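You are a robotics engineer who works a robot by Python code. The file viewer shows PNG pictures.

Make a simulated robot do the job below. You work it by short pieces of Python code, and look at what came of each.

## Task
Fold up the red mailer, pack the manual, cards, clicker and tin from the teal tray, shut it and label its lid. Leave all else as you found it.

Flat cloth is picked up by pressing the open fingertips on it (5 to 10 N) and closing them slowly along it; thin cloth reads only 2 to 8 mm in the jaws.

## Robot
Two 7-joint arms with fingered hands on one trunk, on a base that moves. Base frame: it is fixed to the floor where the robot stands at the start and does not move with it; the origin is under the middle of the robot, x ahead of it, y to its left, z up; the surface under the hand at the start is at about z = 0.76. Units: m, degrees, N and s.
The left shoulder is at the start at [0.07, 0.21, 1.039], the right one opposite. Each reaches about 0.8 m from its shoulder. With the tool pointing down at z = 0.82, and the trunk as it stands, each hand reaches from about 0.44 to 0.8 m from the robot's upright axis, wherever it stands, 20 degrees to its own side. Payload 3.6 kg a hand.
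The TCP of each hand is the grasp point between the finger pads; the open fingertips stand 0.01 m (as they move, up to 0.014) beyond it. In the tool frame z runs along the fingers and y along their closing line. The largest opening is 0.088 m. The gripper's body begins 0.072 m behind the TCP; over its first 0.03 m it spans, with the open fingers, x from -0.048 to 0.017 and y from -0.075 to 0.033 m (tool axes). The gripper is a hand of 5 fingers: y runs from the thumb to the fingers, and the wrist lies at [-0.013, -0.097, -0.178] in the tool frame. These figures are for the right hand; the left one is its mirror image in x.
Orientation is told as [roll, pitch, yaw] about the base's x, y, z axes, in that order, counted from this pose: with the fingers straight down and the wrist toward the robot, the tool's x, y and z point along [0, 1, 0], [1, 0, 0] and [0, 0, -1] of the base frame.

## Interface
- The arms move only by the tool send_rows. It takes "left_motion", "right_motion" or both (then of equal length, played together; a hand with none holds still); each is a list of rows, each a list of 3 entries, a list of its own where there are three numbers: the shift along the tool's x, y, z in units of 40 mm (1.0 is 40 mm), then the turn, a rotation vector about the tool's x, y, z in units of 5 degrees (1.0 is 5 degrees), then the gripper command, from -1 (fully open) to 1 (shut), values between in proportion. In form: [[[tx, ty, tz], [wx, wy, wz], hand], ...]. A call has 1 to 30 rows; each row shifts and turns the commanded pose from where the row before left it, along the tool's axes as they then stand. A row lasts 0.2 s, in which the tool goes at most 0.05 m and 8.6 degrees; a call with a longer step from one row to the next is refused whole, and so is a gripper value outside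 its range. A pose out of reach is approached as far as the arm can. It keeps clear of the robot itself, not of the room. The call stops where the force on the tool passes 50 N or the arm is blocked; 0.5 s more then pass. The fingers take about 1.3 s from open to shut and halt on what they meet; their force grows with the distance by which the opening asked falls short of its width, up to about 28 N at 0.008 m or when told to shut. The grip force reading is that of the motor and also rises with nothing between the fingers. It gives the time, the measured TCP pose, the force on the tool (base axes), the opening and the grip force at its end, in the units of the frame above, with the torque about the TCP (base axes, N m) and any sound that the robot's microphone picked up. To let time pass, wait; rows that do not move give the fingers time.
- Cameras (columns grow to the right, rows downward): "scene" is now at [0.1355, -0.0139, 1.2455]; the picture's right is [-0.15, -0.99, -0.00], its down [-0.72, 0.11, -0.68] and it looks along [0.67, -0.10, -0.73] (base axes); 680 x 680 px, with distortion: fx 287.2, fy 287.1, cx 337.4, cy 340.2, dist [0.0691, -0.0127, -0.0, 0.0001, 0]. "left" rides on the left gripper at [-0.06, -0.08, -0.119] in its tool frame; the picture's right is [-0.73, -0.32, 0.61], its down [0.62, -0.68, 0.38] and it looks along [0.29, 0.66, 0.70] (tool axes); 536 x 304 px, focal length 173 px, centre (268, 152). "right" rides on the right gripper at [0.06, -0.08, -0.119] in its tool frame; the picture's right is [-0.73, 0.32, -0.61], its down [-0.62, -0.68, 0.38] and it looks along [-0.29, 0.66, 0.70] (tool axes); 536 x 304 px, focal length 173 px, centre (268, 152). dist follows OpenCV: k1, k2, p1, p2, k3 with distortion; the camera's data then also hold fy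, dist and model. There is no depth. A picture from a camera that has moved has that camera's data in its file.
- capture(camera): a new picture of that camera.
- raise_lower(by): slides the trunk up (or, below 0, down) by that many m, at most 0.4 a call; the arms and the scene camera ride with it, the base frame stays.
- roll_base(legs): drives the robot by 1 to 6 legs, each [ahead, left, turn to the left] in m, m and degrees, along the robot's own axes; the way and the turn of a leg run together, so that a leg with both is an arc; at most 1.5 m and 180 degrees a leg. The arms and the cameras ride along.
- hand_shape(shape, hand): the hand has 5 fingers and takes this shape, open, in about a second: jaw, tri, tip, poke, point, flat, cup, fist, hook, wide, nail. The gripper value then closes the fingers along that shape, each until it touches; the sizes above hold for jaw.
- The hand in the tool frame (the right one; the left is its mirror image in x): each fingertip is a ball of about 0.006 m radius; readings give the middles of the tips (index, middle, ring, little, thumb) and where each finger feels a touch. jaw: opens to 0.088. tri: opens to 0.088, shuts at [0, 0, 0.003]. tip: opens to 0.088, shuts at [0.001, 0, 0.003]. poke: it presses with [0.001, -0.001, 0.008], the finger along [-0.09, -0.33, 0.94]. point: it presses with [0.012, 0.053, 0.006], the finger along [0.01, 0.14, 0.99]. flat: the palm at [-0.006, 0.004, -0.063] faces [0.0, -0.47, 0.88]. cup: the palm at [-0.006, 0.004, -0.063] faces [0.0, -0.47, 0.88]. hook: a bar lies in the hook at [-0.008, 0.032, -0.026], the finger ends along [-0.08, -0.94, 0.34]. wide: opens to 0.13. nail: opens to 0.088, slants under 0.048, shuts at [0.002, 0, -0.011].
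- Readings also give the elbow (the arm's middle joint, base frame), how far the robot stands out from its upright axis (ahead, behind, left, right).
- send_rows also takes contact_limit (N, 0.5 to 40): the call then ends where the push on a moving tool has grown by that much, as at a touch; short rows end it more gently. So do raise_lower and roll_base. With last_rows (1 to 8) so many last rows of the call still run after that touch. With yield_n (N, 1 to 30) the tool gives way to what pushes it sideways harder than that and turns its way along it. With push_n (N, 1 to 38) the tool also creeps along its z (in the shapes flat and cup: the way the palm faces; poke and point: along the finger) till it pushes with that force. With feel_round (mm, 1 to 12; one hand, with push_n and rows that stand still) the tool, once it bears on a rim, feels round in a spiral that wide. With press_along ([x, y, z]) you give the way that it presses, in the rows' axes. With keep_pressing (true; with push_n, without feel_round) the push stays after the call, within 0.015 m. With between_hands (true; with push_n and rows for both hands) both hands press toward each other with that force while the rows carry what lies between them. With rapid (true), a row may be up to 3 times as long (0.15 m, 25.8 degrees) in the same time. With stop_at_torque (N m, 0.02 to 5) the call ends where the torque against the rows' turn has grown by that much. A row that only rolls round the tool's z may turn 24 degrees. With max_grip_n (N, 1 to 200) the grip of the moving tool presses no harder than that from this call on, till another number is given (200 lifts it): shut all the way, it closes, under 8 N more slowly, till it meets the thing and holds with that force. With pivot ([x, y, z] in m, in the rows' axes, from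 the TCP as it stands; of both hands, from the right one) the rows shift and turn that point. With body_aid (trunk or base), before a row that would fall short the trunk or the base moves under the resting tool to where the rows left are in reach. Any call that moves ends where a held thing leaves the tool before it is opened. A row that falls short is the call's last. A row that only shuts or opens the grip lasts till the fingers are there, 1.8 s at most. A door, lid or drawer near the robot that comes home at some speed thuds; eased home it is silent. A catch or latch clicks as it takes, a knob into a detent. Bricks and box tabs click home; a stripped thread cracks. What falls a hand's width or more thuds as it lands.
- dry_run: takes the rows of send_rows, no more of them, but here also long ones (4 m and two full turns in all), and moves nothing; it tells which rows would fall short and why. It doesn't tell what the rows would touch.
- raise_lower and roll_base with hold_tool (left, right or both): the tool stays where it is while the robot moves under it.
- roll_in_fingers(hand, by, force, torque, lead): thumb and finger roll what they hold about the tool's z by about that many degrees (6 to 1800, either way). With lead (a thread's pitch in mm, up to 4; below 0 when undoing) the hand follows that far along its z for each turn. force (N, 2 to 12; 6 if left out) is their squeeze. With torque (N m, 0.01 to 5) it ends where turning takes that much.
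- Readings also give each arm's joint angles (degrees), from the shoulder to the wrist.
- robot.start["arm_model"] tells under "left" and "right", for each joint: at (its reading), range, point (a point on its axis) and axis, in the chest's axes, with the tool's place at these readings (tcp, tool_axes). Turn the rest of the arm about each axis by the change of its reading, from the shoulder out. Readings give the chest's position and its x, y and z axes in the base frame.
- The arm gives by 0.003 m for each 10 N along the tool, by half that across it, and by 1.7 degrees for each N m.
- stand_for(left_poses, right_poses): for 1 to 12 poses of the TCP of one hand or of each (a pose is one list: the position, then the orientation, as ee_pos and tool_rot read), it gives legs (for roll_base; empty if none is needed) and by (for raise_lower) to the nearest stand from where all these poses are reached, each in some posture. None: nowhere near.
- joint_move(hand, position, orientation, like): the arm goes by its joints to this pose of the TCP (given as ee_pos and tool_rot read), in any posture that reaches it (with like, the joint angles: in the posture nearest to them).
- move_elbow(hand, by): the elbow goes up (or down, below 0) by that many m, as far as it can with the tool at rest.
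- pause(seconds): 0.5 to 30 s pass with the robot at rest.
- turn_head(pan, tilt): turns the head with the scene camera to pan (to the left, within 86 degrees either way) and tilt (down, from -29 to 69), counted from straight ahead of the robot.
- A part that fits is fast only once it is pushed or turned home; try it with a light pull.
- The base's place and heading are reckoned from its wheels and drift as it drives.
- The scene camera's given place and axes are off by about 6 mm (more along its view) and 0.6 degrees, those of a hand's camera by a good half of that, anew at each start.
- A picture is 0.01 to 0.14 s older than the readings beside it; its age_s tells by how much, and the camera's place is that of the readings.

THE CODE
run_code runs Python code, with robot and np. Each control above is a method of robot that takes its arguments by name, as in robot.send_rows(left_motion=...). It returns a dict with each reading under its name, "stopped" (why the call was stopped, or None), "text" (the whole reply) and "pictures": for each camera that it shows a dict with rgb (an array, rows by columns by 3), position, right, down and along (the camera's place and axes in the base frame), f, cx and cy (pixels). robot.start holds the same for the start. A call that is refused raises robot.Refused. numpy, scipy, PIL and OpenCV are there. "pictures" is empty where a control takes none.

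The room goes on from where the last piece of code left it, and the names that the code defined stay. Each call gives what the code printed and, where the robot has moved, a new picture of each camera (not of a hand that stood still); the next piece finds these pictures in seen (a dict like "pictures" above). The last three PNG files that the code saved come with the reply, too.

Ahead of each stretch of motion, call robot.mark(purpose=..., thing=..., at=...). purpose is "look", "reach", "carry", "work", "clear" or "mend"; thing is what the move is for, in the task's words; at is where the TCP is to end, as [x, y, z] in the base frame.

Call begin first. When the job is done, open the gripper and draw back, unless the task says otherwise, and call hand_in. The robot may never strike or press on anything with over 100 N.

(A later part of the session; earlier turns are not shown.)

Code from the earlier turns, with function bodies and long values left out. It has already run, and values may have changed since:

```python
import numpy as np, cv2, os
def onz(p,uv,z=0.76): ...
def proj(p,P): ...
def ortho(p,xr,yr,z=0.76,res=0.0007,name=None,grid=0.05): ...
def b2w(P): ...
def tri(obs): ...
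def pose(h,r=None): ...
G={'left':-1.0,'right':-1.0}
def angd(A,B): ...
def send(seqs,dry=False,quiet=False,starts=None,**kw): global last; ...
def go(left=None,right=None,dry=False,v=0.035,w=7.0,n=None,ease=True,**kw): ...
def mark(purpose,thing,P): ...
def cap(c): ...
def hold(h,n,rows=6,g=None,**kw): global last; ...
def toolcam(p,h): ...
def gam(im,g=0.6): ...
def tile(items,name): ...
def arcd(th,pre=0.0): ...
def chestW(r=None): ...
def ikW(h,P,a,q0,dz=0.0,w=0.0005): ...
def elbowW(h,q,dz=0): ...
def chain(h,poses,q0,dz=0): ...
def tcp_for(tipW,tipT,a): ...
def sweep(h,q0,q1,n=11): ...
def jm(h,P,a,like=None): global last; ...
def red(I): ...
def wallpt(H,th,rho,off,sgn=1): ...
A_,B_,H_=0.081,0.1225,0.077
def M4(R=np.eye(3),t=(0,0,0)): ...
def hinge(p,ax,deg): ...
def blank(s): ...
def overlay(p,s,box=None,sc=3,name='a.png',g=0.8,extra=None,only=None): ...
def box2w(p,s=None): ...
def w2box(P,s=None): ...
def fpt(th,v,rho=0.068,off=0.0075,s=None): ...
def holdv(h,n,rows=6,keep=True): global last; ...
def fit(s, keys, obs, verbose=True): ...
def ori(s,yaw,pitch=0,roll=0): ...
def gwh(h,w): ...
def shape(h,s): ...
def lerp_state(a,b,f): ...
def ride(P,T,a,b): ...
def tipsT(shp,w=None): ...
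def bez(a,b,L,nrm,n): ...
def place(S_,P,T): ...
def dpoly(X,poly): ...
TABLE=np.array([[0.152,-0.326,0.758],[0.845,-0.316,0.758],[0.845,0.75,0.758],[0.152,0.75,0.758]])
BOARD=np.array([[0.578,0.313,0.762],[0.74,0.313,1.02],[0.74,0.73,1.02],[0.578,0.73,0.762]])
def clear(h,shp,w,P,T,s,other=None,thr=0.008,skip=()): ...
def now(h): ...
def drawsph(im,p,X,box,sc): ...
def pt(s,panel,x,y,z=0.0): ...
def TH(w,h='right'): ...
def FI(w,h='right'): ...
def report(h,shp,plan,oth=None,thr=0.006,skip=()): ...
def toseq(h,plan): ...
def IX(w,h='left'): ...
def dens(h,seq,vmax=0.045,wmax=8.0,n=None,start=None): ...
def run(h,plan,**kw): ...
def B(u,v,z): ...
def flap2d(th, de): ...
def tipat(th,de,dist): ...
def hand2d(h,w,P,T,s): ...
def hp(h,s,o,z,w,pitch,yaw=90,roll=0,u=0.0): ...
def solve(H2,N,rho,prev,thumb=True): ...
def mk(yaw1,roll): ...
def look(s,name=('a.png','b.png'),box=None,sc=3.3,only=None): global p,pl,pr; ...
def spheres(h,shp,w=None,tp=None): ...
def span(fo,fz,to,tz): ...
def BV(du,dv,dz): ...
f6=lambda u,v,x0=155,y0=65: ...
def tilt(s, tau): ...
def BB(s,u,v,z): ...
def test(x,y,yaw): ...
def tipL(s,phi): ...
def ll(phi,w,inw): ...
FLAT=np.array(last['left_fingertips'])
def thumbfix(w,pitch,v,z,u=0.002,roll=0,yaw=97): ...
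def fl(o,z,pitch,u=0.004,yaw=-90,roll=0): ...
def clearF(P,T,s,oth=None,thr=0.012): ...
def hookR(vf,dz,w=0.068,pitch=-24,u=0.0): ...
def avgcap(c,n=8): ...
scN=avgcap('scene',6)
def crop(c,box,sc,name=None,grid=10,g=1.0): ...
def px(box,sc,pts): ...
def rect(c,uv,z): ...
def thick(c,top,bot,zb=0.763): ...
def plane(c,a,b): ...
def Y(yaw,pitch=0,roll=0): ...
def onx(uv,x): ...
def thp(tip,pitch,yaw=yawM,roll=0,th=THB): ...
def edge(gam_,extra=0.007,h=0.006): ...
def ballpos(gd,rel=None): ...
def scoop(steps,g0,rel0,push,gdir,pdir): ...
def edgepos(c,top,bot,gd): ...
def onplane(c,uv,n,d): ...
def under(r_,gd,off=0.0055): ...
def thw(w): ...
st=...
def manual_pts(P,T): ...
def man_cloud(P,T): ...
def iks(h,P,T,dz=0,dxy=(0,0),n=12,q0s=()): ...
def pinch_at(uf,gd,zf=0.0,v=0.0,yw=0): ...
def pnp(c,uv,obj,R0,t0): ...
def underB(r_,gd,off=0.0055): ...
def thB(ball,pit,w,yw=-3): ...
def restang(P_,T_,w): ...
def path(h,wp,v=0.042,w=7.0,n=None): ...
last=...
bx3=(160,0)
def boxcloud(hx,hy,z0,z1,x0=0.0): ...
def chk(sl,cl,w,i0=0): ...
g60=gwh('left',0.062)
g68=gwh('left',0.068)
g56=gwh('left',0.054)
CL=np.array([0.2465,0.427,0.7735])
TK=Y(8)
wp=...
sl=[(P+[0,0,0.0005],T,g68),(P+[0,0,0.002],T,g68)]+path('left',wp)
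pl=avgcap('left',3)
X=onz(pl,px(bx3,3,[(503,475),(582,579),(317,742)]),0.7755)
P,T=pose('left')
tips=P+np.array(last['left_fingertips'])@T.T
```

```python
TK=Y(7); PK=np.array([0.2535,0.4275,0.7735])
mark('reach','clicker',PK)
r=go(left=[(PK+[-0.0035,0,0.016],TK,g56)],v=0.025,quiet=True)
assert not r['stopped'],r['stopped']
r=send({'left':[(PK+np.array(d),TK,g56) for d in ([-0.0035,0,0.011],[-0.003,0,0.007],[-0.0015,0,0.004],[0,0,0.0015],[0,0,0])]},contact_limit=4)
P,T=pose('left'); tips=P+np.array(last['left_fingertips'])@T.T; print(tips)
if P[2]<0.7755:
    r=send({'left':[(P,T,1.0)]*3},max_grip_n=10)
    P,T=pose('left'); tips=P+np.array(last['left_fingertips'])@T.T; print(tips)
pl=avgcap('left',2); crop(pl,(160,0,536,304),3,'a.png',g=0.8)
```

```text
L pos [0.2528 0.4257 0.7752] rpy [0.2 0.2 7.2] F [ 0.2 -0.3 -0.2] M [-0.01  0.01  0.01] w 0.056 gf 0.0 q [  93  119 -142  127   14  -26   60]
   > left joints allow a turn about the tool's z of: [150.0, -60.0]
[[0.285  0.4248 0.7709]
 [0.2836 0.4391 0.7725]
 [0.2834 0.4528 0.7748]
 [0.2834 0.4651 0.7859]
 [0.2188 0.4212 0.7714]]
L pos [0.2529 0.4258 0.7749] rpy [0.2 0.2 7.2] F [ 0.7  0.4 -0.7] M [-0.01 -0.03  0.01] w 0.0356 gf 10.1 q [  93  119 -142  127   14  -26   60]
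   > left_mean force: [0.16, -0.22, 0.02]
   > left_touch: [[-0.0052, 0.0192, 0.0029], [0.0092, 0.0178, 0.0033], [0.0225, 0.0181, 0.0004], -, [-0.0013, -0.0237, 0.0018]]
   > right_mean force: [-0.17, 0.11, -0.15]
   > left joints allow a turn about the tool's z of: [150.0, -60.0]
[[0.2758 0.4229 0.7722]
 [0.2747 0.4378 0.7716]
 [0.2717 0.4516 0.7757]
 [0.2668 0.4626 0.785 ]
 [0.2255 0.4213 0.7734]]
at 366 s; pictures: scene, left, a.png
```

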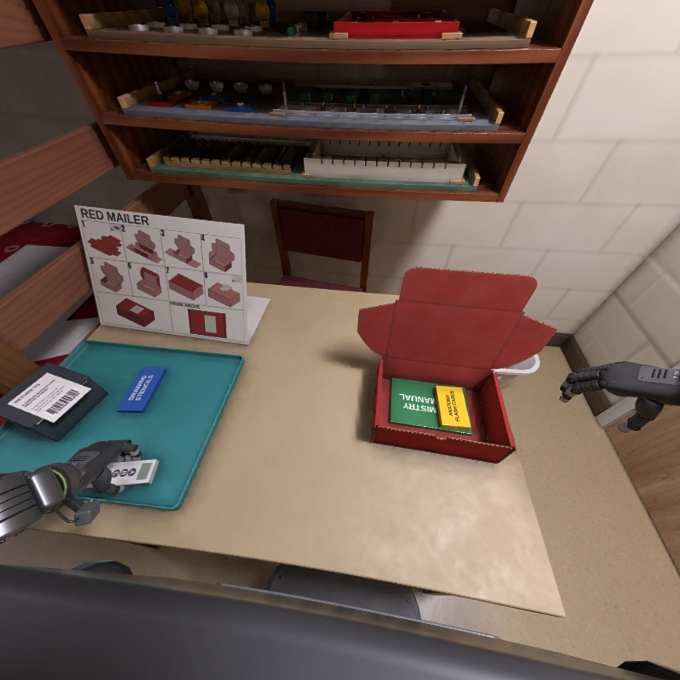

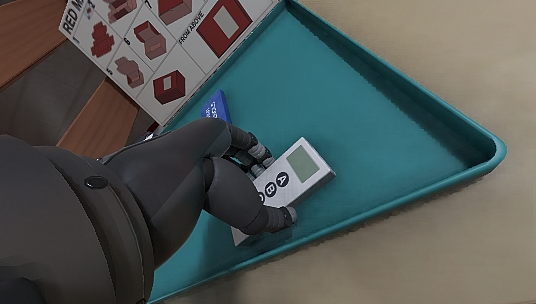

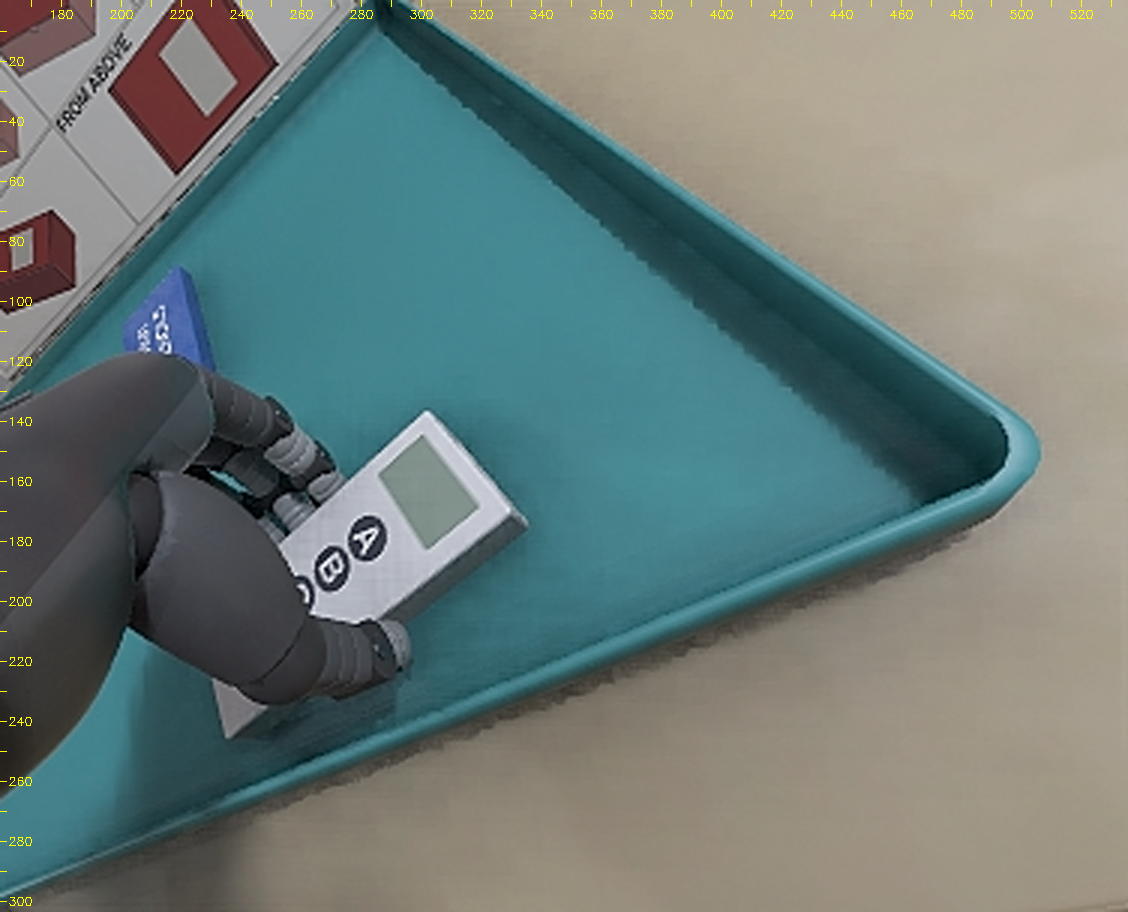

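```python
P,T=pose('left')
Tp=ori(st,-90,0,0); Pp=B(0.012,0.034,0.7835)
wp=[(P+[0.002,0,0.035],T,1),(np.array([0.30,0.36,0.86]),Y(-12,0),1),(np.array([0.41,0.12,0.89]),Y(-62,0),1),(Pp+[-0.005,0.04,0.10],Y(-88),1),(Pp+[0,0,0.05],Tp,1),(Pp+[0,0,0.008],Tp,1)]
sl=path('left',wp,0.04,6.5); print(len(sl))
r=send({'left':sl},dry=True)
chk(sl,boxcloud(0.0525,0.024,-0.002,0.011,0.006),0.04)
assert 'every row' in r['text']
mark('carry','clicker',Pp)
r=send({'left':sl})
if not r['stopped']:
    P,T=pose('left'); P2=np.array([Pp[0],Pp[1],Pp[2]])
    r=send({'left':[(P2+[0,0,d],Tp,1.0) for d in (0.004,0.001,-0.002)]},contact_limit=2.5)
look(st)
```

```text
21
every row is in reach
left fingertips at the last pose, as now bent (base frame): [[0.51, -0.346, 0.792], [0.524, -0.344, 0.792], [0.538, -0.342, 0.795], [0.549, -0.337, 0.805], [0.508, -0.296, 0.792]]
[ 0.465 -0.122  0.835] [  0.   0. -91.] (18, 'b') []
[ 0.465 -0.122  0.806] [  0.   0. -91.] (15, 'b') []
[ 0.465 -0.122  0.792] [  0.   0. -91.] (13, 'b') []
L pos [ 0.464  -0.1222  0.7945] rpy [  0.1  -0.1 -90.9] F [ 0.2  0.4 -0.1] M [ 0.02  0.01 -0.02] w 0.0355 gf 10.3 q [ 67   9 -94  75  88 -43 -32]
   > left_touch: [[-0.0047, 0.0196, 0.0025], [0.0089, 0.0181, 0.0027], [0.023, 0.0187, -0.0001], -, [0.0005, -0.0227, 0.0019]]
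   > left joints allow a turn about the tool's z of: [50.0, -130.0]
STOPPED: stopped in row 3 (left hand): the force on the tool changed by as much as was asked; the commanded pose now lies on the row's line, as far along as the tool got
L pos [ 0.4629 -0.1231  0.7842] rpy [  0.1  -0.1 -90.9] F [0.2 0.8 0.4] M [-0.02  0.01 -0.01] w 0.0355 gf 10.2 q [ 65   9 -94  73  88 -43 -33]
   > left_touch: [[-0.0044, 0.0185, 0.0032], [0.0085, 0.0192, 0.003], [0.023, 0.0184, 0.0008], -, [-0.0004, -0.0227, 0.0026]]
   > left joints allow a turn about the tool's z of: [50.0, -130.0]
   > stopped in row 3 (left hand): the force on the tool changed by as much as was asked; the commanded pose now lies on the row's line, as far along as the tool got
at 373 s; pictures: scene, left, a.png, b.png
```

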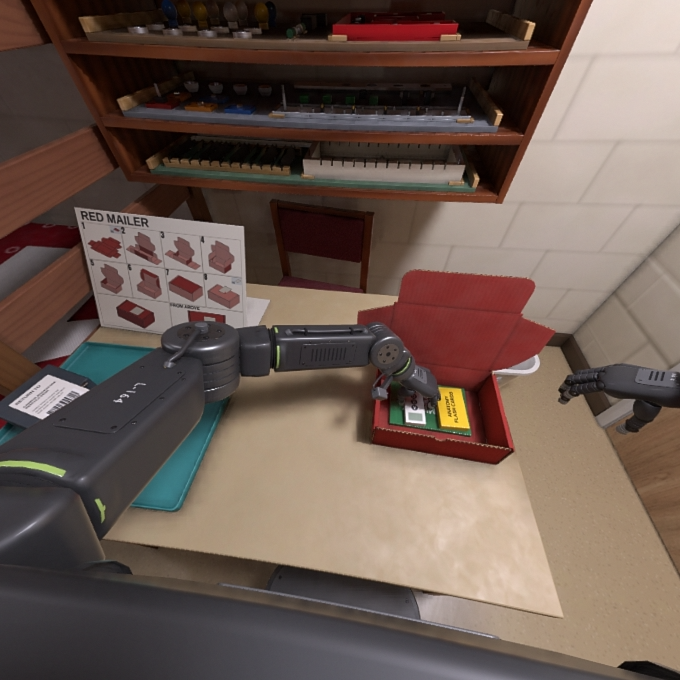

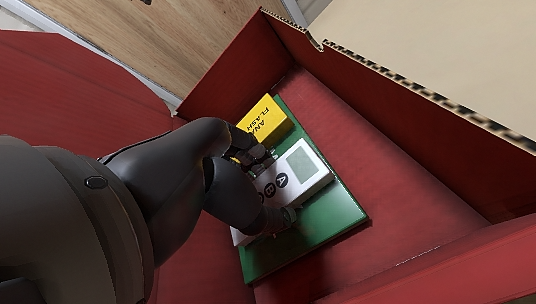

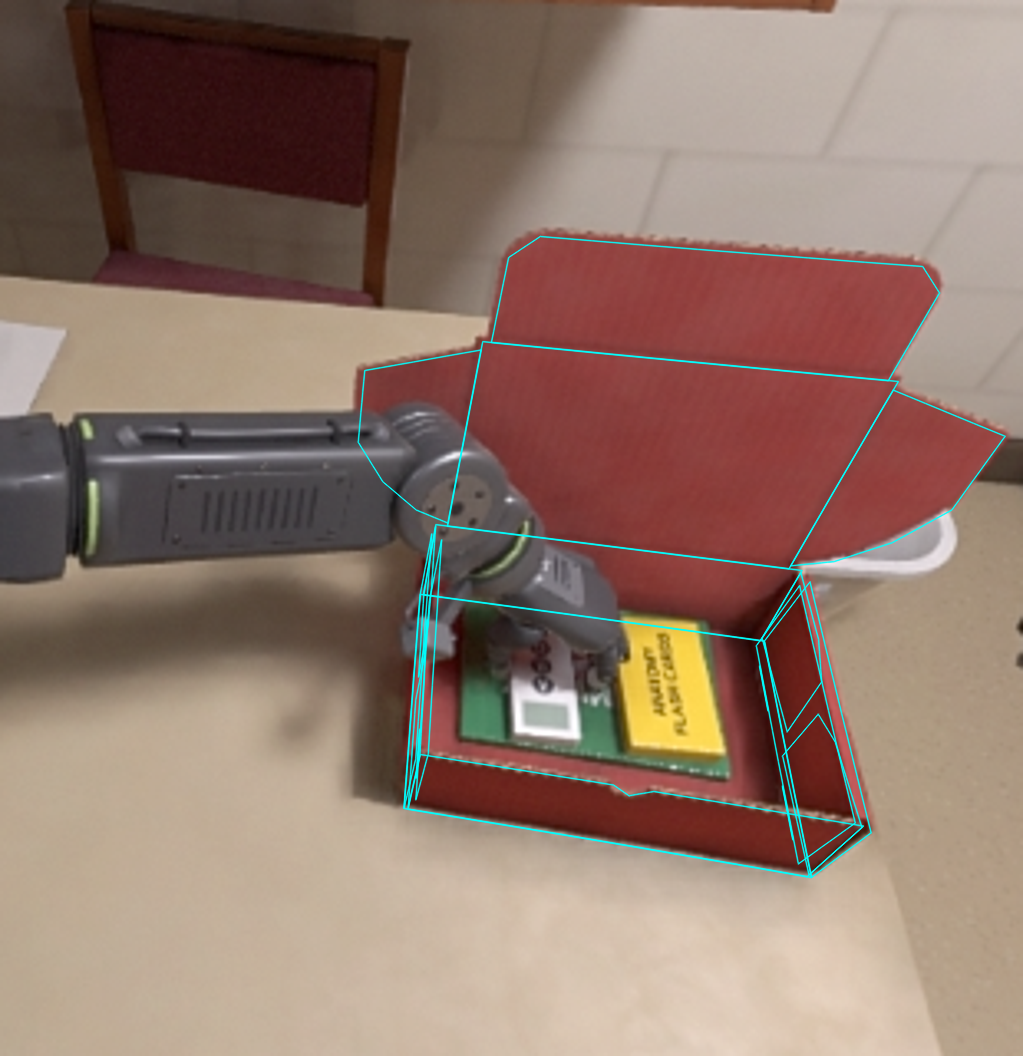

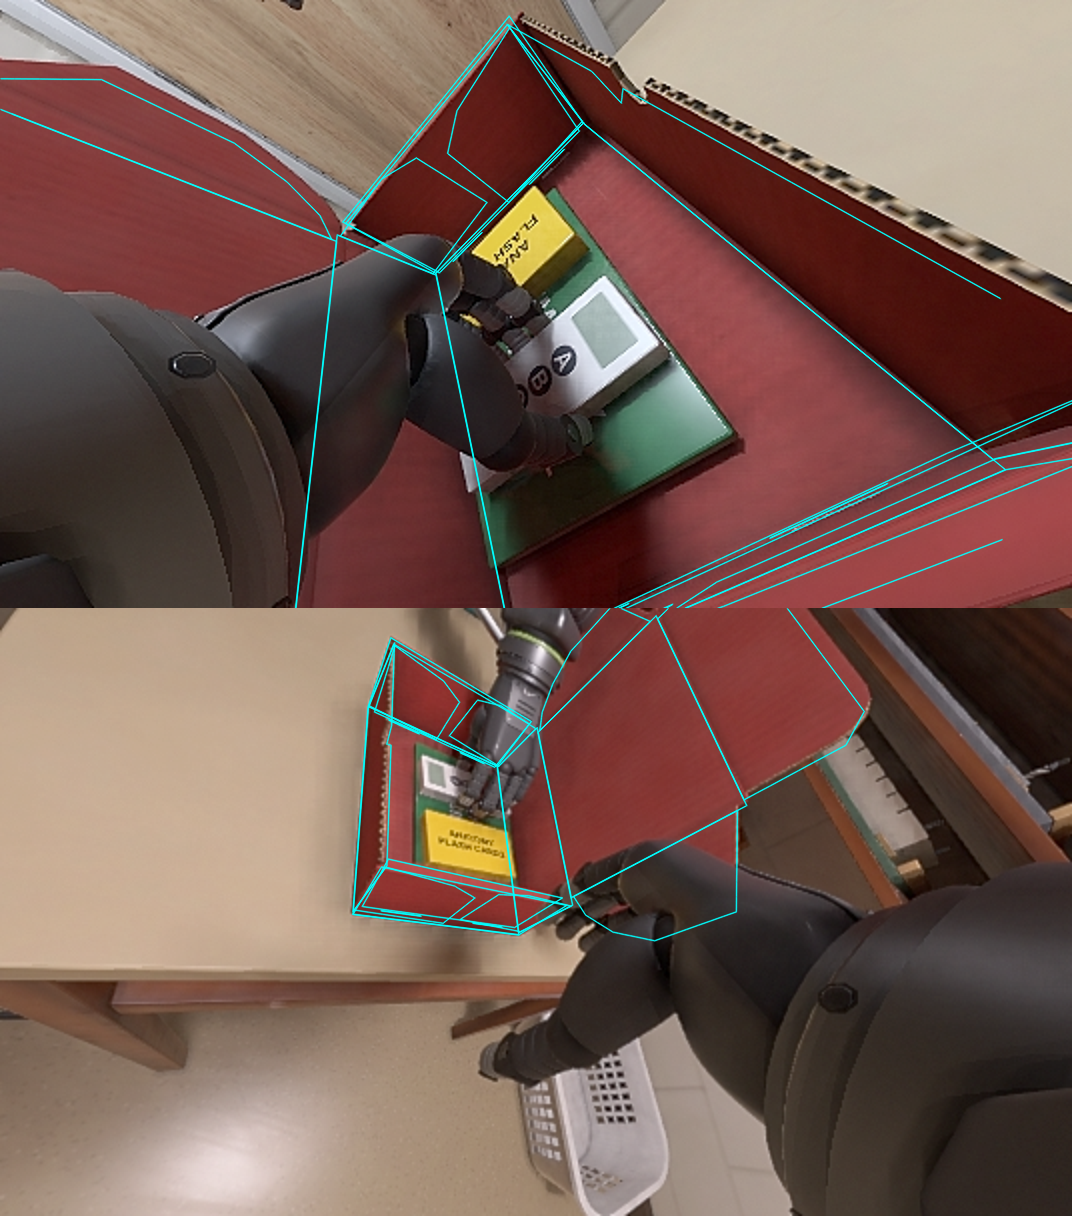

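```python
P,T=pose('left'); g53=gwh('left',0.053); g72=gwh('left',0.074)
TIN=np.array([0.4255,0.5055,0.7730]); TT=Y(-84.7)
wp=[(P+[0,0.001,0.045],T,g53),(np.array([0.455,-0.06,0.885]),Y(-89),g60),(np.array([0.435,0.20,0.89]),Y(-86),g72),(np.array([0.427,0.45,0.855]),TT,g72),(TIN+[0,0,0.035],TT,g72)]
G['left']=g53
sl=[(P+[0,0,0.0005],T,g53),(P+[0,0,0.002],T,g53)]+path('left',wp)
r=send({'left':sl+[(TIN,TT,g72)]},dry=True)
assert 'every row' in r['text']
mark('reach','tin',sl[-1][0])
r=send({'left':sl})
print('elbow',b2w(last['left_elbow']))
pl=avgcap('left',3); crop(pl,(160,0,536,304),3,'a.png',g=0.8)
```

```text
every row is in reach
left fingertips at the last pose, as now bent (base frame): [[0.396, 0.272, 0.768], [0.409, 0.275, 0.768], [0.423, 0.279, 0.771], [0.434, 0.285, 0.781], [0.39, 0.322, 0.769]]
L pos [0.428  0.5063 0.8035] rpy [ -0.2  -0.1 -84.6] F [ 0.   0.9 -0.8] M [ 0.01  0.03 -0.03] w 0.0737 gf 0.1 q [  56   67  -79   48  130  -80 -117]
   > left joints allow a turn about the tool's z of: [0.0, -70.0]
elbow [0.1885 0.4817 1.0979]
at 379 s; pictures: scene, left, a.png
```

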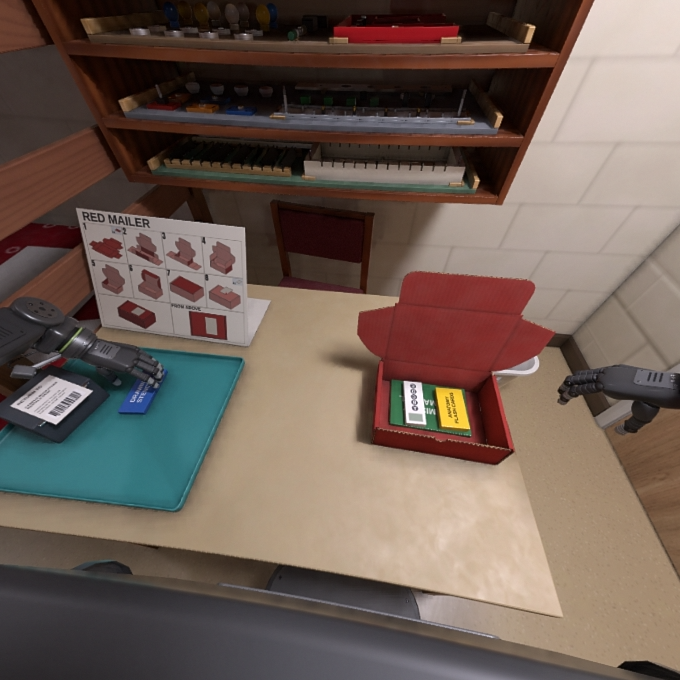

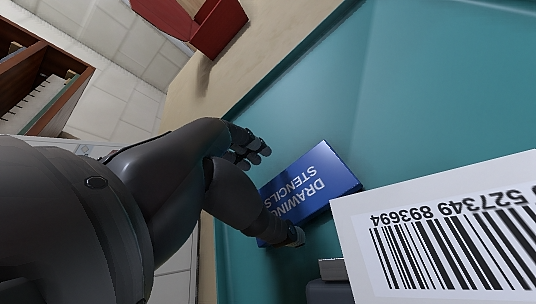

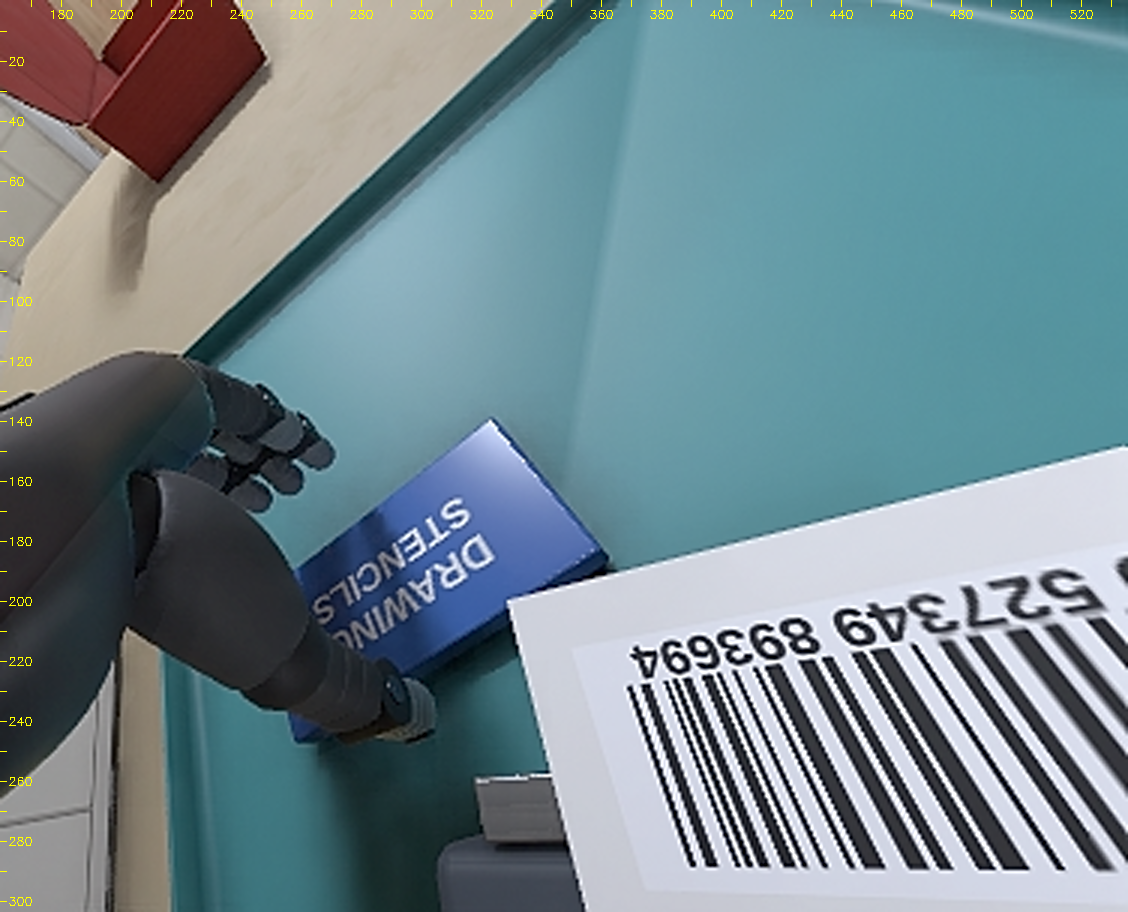

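```python
plL1=avgcap('left',3)
X=onz(pl,px(bx3,3,[(491,420),(601,548),(293,733)]),0.7725); print(X)
d=(X[2]-X[1]); d/=np.linalg.norm(d); nrm=np.array([d[1],-d[0],0]); cen=(X[0]+X[1])/2+d*0.0555; print(cen,np.degrees(np.arctan2(d[1],d[0])))
P,T=pose('left')
TIN=np.array([cen[0]-0.001,cen[1],0.7730]); TT=Y(-84.5)
assert np.linalg.norm(TIN[:2]-[0.4255,0.5055])<0.008
mark('reach','tin',TIN)
r=send({'left':[(TIN+[0,0,d_],TT,g72) for d_ in (0.022,0.012)]},quiet=True)
r=send({'left':[(TIN+[0,0,d_],TT,g72) for d_ in (0.007,0.003,0.0,-0.001)]},contact_limit=3)
P,T=pose('left'); tips=P+np.array(last['left_fingertips'])@T.T; print(tips)
if P[2]<0.7755:
    r=send({'left':[(P,T,1.0)]*3},max_grip_n=10)
    P,T=pose('left'); tips=P+np.array(last['left_fingertips'])@T.T; print(tips)
plL2=pl=avgcap('left',3); crop(pl,(160,0,536,304),3,'a.png',g=0.8)
```

```text
[[0.3742 0.4757 0.7725]
 [0.3687 0.5298 0.7725]
 [0.4824 0.5362 0.7725]]
[0.4269 0.5059 0.7725] 3.2491098892770682
L pos [0.4257 0.5053 0.774 ] rpy [  0.3  -0.2 -84.6] F [0.9 0.1 1.1] M [-0.06 -0.   -0.03] w 0.0737 gf 0.1 q [  55   64  -83   43  134  -78 -121]
   > left_touch: [-, [0.0062, 0.0431, 0.0094], -, -, -]
   > left joints allow a turn about the tool's z of: [0.0, -70.0]
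[[0.4253 0.4616 0.7708]
 [0.4402 0.4625 0.7705]
 [0.4524 0.4649 0.7746]
 [0.4656 0.4659 0.7879]
 [0.4213 0.5482 0.7705]]
L pos [0.4255 0.5053 0.7739] rpy [  0.1  -0.1 -84.7] F [-0.4  0.3  1. ] M [-0.01 -0.01 -0.02] w 0.0506 gf 10.1 q [  55   64  -83   43  134  -78 -121]
   > left_mean force: [0.08, 0.14, 1.42]
   > left_touch: [[-0.0062, 0.0279, 0.0038], [0.0087, 0.0282, 0.005], [0.0231, 0.0275, 0.0004], -, [-0.0001, -0.0293, 0.003]]
   > right_mean force: [0.1, -0.04, -0.1]
   > left joints allow a turn about the tool's z of: [0.0, -70.0]
[[0.4229 0.474  0.7713]
 [0.4383 0.4751 0.7712]
 [0.4519 0.4769 0.7739]
 [0.4638 0.482  0.7837]
 [0.4221 0.5386 0.7711]]
at 383 s; pictures: scene, left, a.png
```

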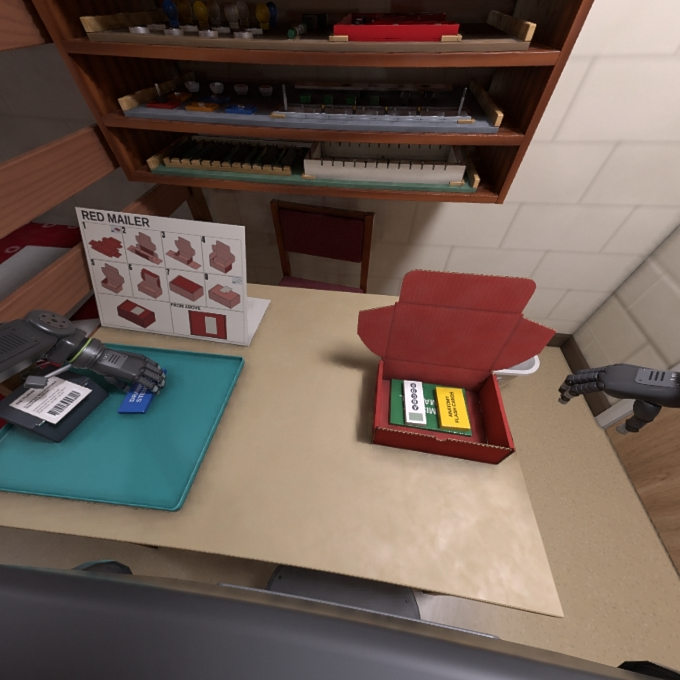

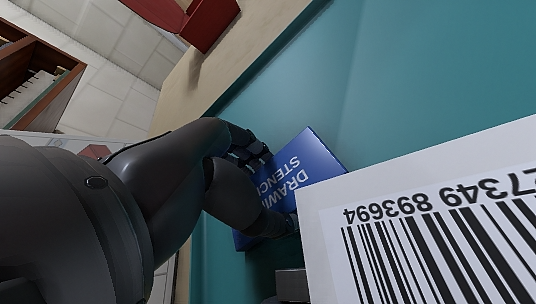

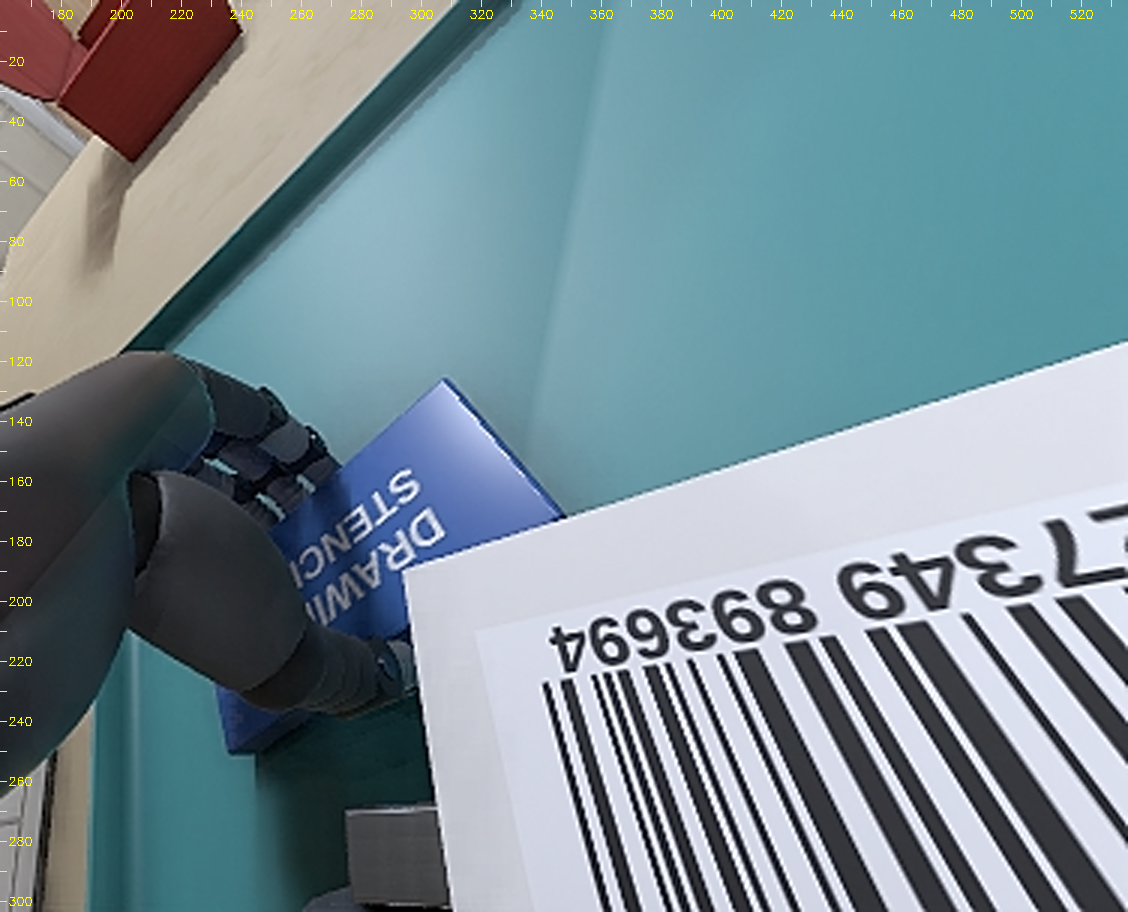

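```python
P,T=pose('left')
print('label corner',tri([(plL1,px(bx3,3,[(509,601)])[0]),(plL2,px(bx3,3,[(404,570)])[0])]))
print('plate corner',tri([(plL1,px(bx3,3,[(475,778)])[0]),(plL2,px(bx3,3,[(345,810)])[0])]))
Tp=ori(st,-90,0,0); Pp=np.array([0.4645,-0.2005,0.7962])
wp=[(P+[0,-0.006,0.022],T,1),(np.array([0.43,0.42,0.85]),Y(-85),1),(np.array([0.445,0.12,0.89]),Y(-87),1),(Pp+[-0.003,0.05,0.09],Y(-90),1),(Pp+[0,0,0.045],Tp,1),(Pp+[0,0,0.008],Tp,1)]
sl=[(P+[0,0,0.005],T,1.0)]+path('left',wp,0.04,6.5); print(len(sl))
r=send({'left':sl},dry=True)
chk(sl,boxcloud(0.0555,0.028,0.0,0.010,0.001),0.055)
assert 'every row' in r['text']
mark('carry','tin',Pp)
r=send({'left':sl})
if not r['stopped']:
    r=send({'left':[(Pp+[0,0,d],Tp,1.0) for d in (0.004,0.001,-0.002)]},contact_limit=2.5)
look(st)
```

```text
label corner (array([0.3833, 0.551 , 0.8331]), [0.0001, 0.0001])
plate corner (array([0.4003, 0.5726, 0.8342]), [0.0003, 0.0003])
23
every row is in reach
left fingertips at the last pose, as now bent (base frame): [[0.524, -0.432, 0.798], [0.539, -0.43, 0.798], [0.552, -0.429, 0.801], [0.564, -0.423, 0.811], [0.522, -0.368, 0.798]]
[0.425 0.505 0.779] [  0.  -0. -85.] (484, 'dL') ['table:f0_8 11']
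[ 0.464 -0.2    0.846] [  0.   0. -91.] (21, 'b') []
[ 0.464 -0.2    0.819] [  0.   0. -91.] (18, 'b') []
[ 0.464 -0.2    0.804] [  0.   0. -91.] (16, 'b') ['iR:f2_4 9']
L pos [ 0.4659 -0.1996  0.8006] rpy [  0.2   0.1 -90.8] F [-0.3 -0.4 -0.1] M [ 0.03 -0.    0.  ] w 0.0514 gf 10.0 q [ 66  -6 -92  59  88 -45 -33]
   > left_touch: [[-0.0046, 0.0271, 0.0041], [0.0101, 0.027, 0.0031], [0.0225, 0.0275, 0.0003], -, [0.0001, -0.0285, 0.0036]]
   > left joints allow a turn about the tool's z of: [30.0, -100.0]
STOPPED: stopped in row 3 (left hand): the force on the tool changed by as much as was asked; the commanded pose now lies on the row's line, as far along as the tool got
L pos [ 0.4645 -0.2019  0.7997] rpy [  0.2   0.  -90.8] F [-0.3 -0.2  0.2] M [-0.02 -0.03  0.04] w 0.0514 gf 10.0 q [ 66  -6 -92  59  88 -45 -33]
   > left_touch: [[-0.0047, 0.0264, 0.0034], [0.0098, 0.0271, 0.0032], [0.0236, 0.0267, 0.0], -, [0.0, -0.0292, 0.003]]
   > left joints allow a turn about the tool's z of: [20.0, -100.0]
   > stopped in row 3 (left hand): the force on the tool changed by as much as was asked; the commanded pose now lies on the row's line, as far along as the tool got
at 390 s; pictures: scene, left, a.png, b.png
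```

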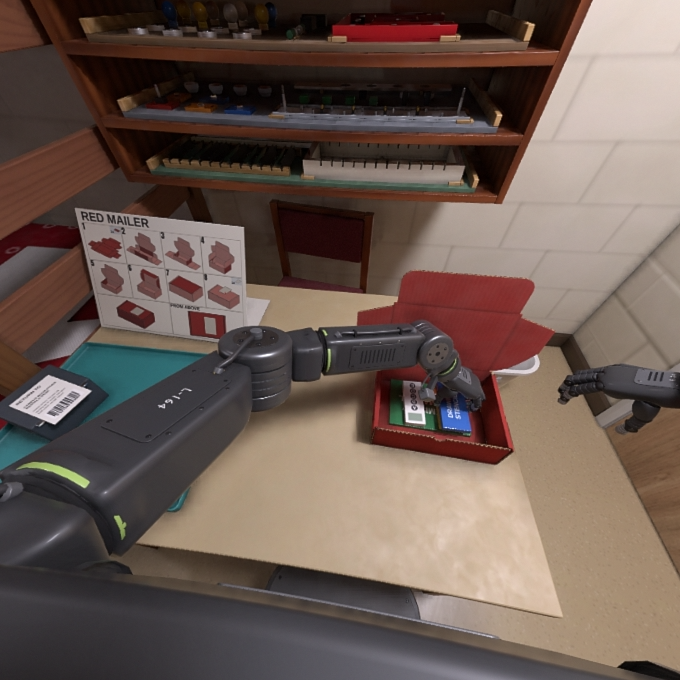

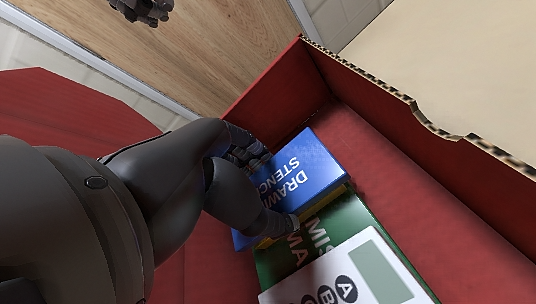

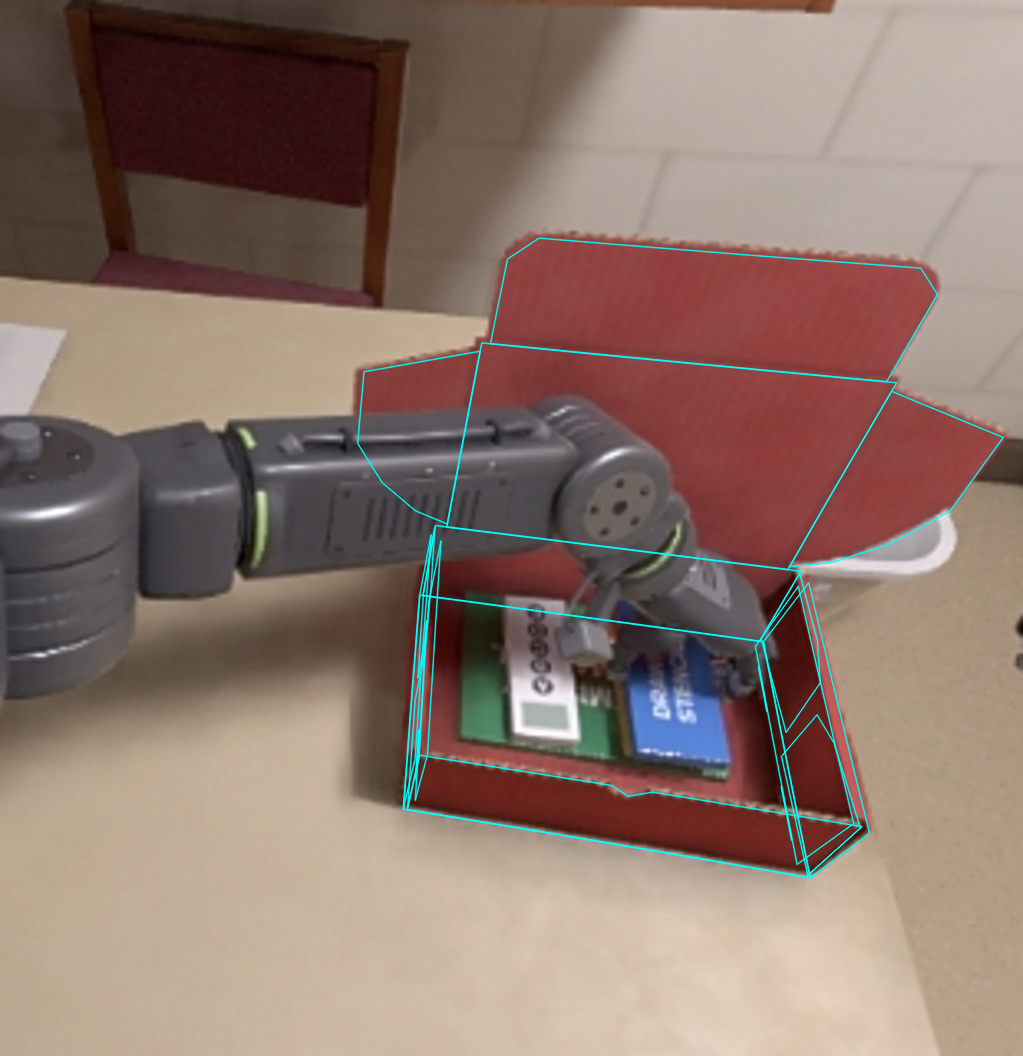

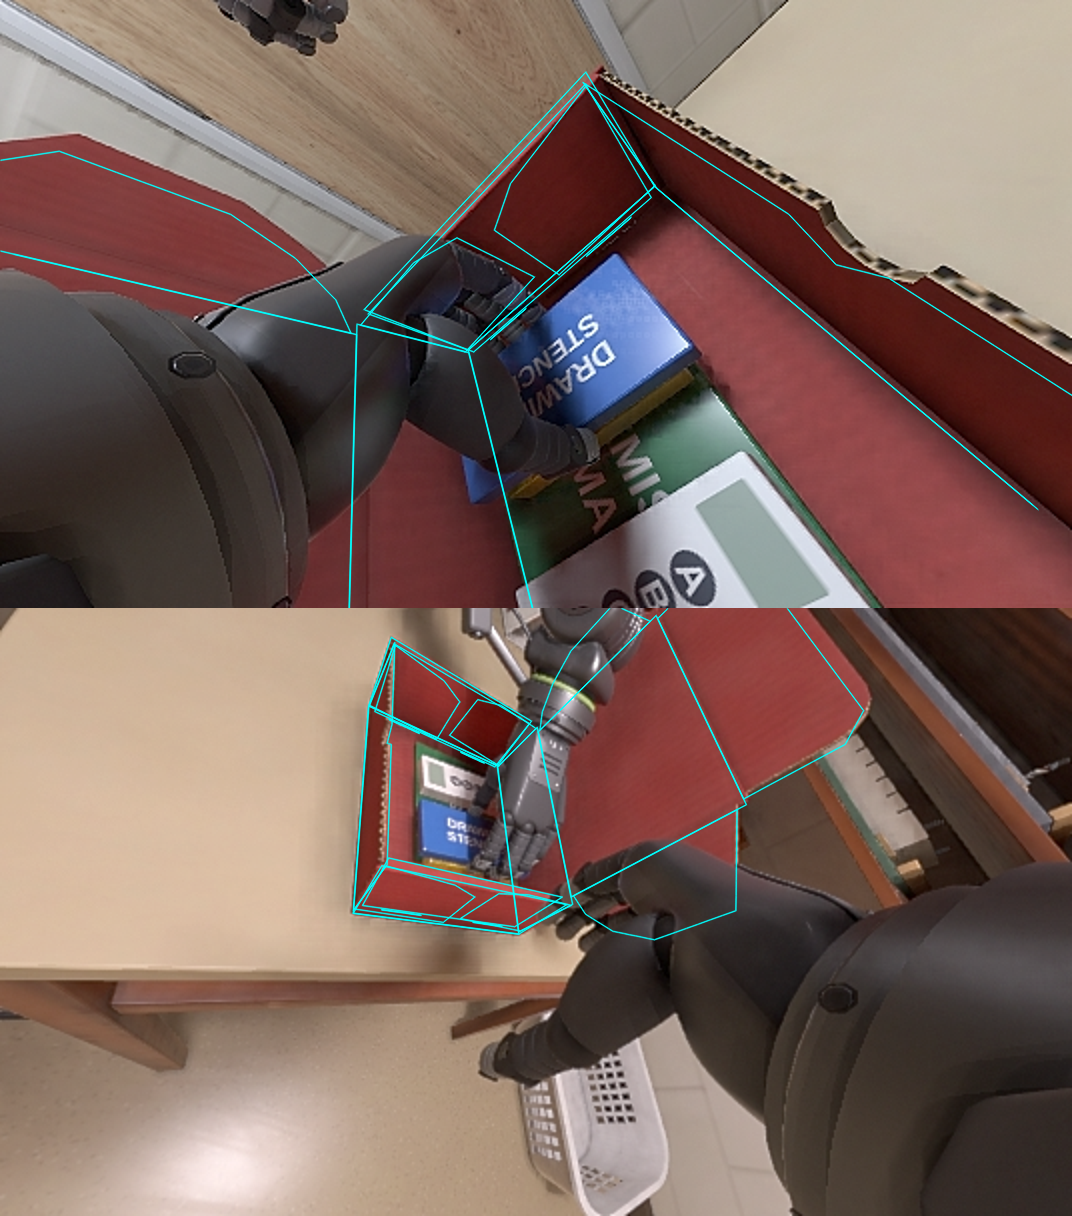

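```python
st['f']=89; st['b']=83.5; st['lid']=-0.5; st['y']=-0.155
FL={'left':FLAT.copy(),'right':FLAT*[-1,1,1]}
def lidT(s): return blank(s)['lid'][0]
L0=A_+H_
def LP(s_,v,d,s=None):
    # point on the lid: s_ along it from the hinge, v across, d in front of its inner face
    return (lidT(s or st)@np.array([L0+s_,v,d,1]))[:3]
def sphF(h): return spheres(h,None,tp=FL[h])
def clr(h,SN,P,T,s,oth=None,thr=0.012,skip=()):
    S_,N=SN; X=place(S_,P,T); out=[]
    for n,poly in [(n,q_[1]) for n,q_ in blank(s).items() if not n.startswith('slot')]+[('table',TABLE),('board',BOARD)]:
        if n in skip: continue
        d=dpoly(X[:,:3],poly)-X[:,3]-0.0013; i=d.argmin()
        if d[i]<thr: out.append('%s:%s %.0f'%(n,N[i],d[i]*1000))
    if oth is not None:
        Y_,M=oth; D=np.linalg.norm(X[:,None,:3]-Y_[None,:,:3],axis=2)-X[:,None,3]-Y_[None,:,3]; i,j=np.unravel_index(D.argmin(),D.shape)
        if D[i,j]<0.035: out.append('HAND %s-%s %.0f'%(N[i],M[j],D[i,j]*1000))
    return out
TS=ori(st,-45,-38,0); PS=LP(0.097,-0.018,0.0135)-TS@FL['left'][1]
print('support',PS,clr('left',sphF('left'),PS,TS,st))
SUP=(place(sphF('left')[0],PS,TS),sphF('left')[1])
TR=ori(st,5,-35,0); tipR=FI(0.088,'right')
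def tuckpt(th,l=0.05,off=0.0075,v=-0.012,s=None):
    t=np.radians(th); return LP(0.157+l*np.cos(t)+off*np.sin(t),v,l*np.sin(t)-off*np.cos(t),s)
plan=[(tuckpt(0,0.09,0.032)-TR@tipR,0),(tuckpt(0,0.058,0.022)-TR@tipR,0)]+[(tuckpt(t)-TR@tipR,t) for t in (5,20,35,50,65,80,95,108)]
for P_,t in plan:
    s=dict(st); s['tuck']=t
    print(t,np.round(P_,3),clr('right',spheres('right','jaw',0.088),P_,TR,s,SUP),clr('left',sphF('left'),PS,TS,s))
P,T=pose('left'); PR,TR0=pose('right'); g67=gwh('left',0.067)
PS0=PS+BV(-0.028,0.004,0.003)
wl=[(P+[0,0.002,0.04],T,g67),(np.array([0.455,-0.165,0.89]),Y(-80,-10),g67),(PS0,TS,-0.5)]
wr=[(np.array([0.42,-0.36,0.97]),Y(42,-8),-0.2),(np.array([0.47,-0.27,1.05]),Y(20,-26),gwh('right',0.088)),(plan[0][0],TR,gwh('right',0.088))]
sl=path('left',wl); sr=path('right',wr); n=max(len(sl),len(sr)); sl=path('left',wl,n=n); sr=path('right',wr,n=n); print(len(sl),len(sr))
send({'left':sl+[(PS,TS,-1)]*10,'right':sr+[(P_,TR,sr[-1][2]) for P_,t in plan]},dry=True)
for (a,b,c),(d,e,f) in zip(sl,sr):
    SNl=spheres('left','jaw',0.07); o=(place(SNl[0],a,b),SNl[1])
    print(np.round(a,3),clr('left',SNl,a,b,st,None,0.01,('base',)),np.round(d,3),clr('right',spheres('right','jaw',0.085),d,e,st,o,0.015))
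```

```text
support [ 0.4922 -0.1387  0.8771] ['lid:f3_8 -0']
0 [ 0.562 -0.163  1.051] [] ['lid:f3_8 -0']
0 [ 0.548 -0.163  1.021] ['tuck:f3_7 1', 'HAND th_10-f0_4 22'] ['lid:f3_8 -0']
5 [ 0.528 -0.163  1.016] ['tuck:f2_6 -7', 'HAND th_10-f0_4 18'] ['lid:f3_8 -0']
20 [ 0.515 -0.163  1.016] ['tuck:f3_8 -7', 'HAND th_10-f0_4 25'] ['lid:f3_8 -0']
35 [ 0.502 -0.162  1.014] ['tuck:f3_8 -3', 'HAND th_10-f0_3 32'] ['lid:f3_8 -0']
50 [ 0.49  -0.162  1.008] ['tuck:f0_8 -0'] ['lid:f3_8 -0']
65 [ 0.481 -0.162  0.999] ['tuck:f0_8 -0', 'HAND th_10-th_9 34'] ['lid:f3_8 -0']
80 [ 0.473 -0.162  0.988] ['tuck:f0_8 0', 'HAND th_10-th_8 31'] ['lid:f3_8 -0']
95 [ 0.469 -0.162  0.975] ['tuck:f0_8 0', 'HAND th_10-th_8 29'] ['lid:f3_8 -0']
108 [ 0.468 -0.162  0.964] ['tuck:f1_8 0', 'HAND f0_8-f0_4 22'] ['lid:f3_8 -0']
13 13
every row is in reach
left fingertips at the last pose, as now bent (base frame): [[0.562, -0.356, 0.892], [0.57, -0.344, 0.893], [0.577, -0.333, 0.895], [0.578, -0.317, 0.901], [0.525, -0.32, 0.854]]
right fingertips at the last pose, as now bent (base frame): [[0.553, -0.349, 0.984], [0.556, -0.363, 0.984], [0.558, -0.377, 0.987], [0.554, -0.391, 0.997], [0.493, -0.367, 0.94]]
[ 0.465 -0.202  0.804] ['ebR:f2_4 9', 'iR:f2_4 4'] [ 0.412 -0.371  0.932] []
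[ 0.465 -0.201  0.816] ['iR:f2_5 9'] [ 0.415 -0.367  0.95 ] []
[ 0.465 -0.2    0.831] [] [ 0.419 -0.361  0.967] []
[ 0.463 -0.196  0.851] [] [ 0.425 -0.352  0.986] []
[ 0.457 -0.176  0.881] [] [ 0.433 -0.336  1.007] []
[ 0.455 -0.162  0.89 ] [] [ 0.443 -0.316  1.027] []
[ 0.455 -0.155  0.89 ] [] [ 0.456 -0.294  1.043] []
[ 0.455 -0.148  0.89 ] [] [ 0.469 -0.271  1.05 ] []
[ 0.456 -0.143  0.889] [] [ 0.486 -0.248  1.051] []
[ 0.458 -0.138  0.887] [] [ 0.507 -0.223  1.051] ['tuck:f2_8 14']
[ 0.46  -0.135  0.884] [] [ 0.532 -0.196  1.051] ['tuck:f0_8 6']
[ 0.463 -0.134  0.882] [] [ 0.552 -0.174  1.051] []
[ 0.464 -0.134  0.88 ] [] [ 0.562 -0.163  1.051] []
at 390 s; pictures: scene
```

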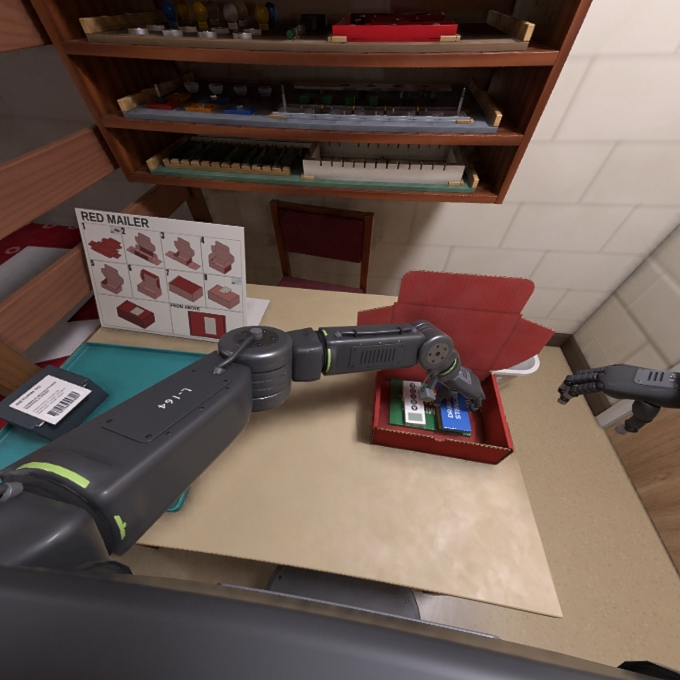

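```python
g63=gwh('left',0.064); g88R=gwh('right',0.088)
wl=[(P+[0,0.002,0.04],T,g63),(np.array([0.455,-0.165,0.89]),Y(-80,-10),g63),(PS0,TS,-0.3)]
wr=[(np.array([0.42,-0.36,0.975]),Y(42,-8),-0.2),(np.array([0.47,-0.27,1.06]),Y(20,-26),g88R),(np.array([0.53,-0.195,1.063]),Y(8,-33),g88R),(plan[0][0]+[0,0,0.004],TR,g88R)]
G['left']=g63
sl=path('left',wl); sr=path('right',wr); n=max(len(sl),len(sr)); sl=path('left',wl,n=n); sr=path('right',wr,n=n)
sl=[(P+[0,0,0.0],T,g63),(P+[0,0,0.001],T,g63)]+sl; sr=[(PR,TR0,G['right'])]*2+sr
mark('reach','tuck flap of the mailer',sr[-1][0])
r=send({'left':sl,'right':sr},max_grip_n=200)
if not r['stopped']:
    shape('left','flat'); G['left']=-1
look(st)
```

```text
L pos [ 0.4641 -0.133   0.8796] rpy [  0.1 -37.5 -46. ] F [-0.1  0.3 -0.2] M [-0.01  0.    0.01] w 0.0841 gf 0.0 q [ 32  18 -67 108  -6 -38  43]
R pos [ 0.5605 -0.1611  1.0559] rpy [ -0.3 -35.3   4.2] F [-0.2  0.   0.2] M [-0.01  0.    0.07] w 0.0814 gf 0.1 q [-48 140  35 128  12 -60 123]
   > left joints allow a turn about the tool's z of: [150.0, -50.0]
   > right joints allow a turn about the tool's z of: [30.0, -170.0]
left flat [[-0.0096, 0.079, -0.0166], [0.0083, 0.0881, -0.0138], [0.0273, 0.077, -0.0165], [0.0449, 0.0617, -0.029], [-0.04, 0.0438, -0.0381]] 0.0 None
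at 403 s; pictures: scene, right, left, a.png, b.png
```

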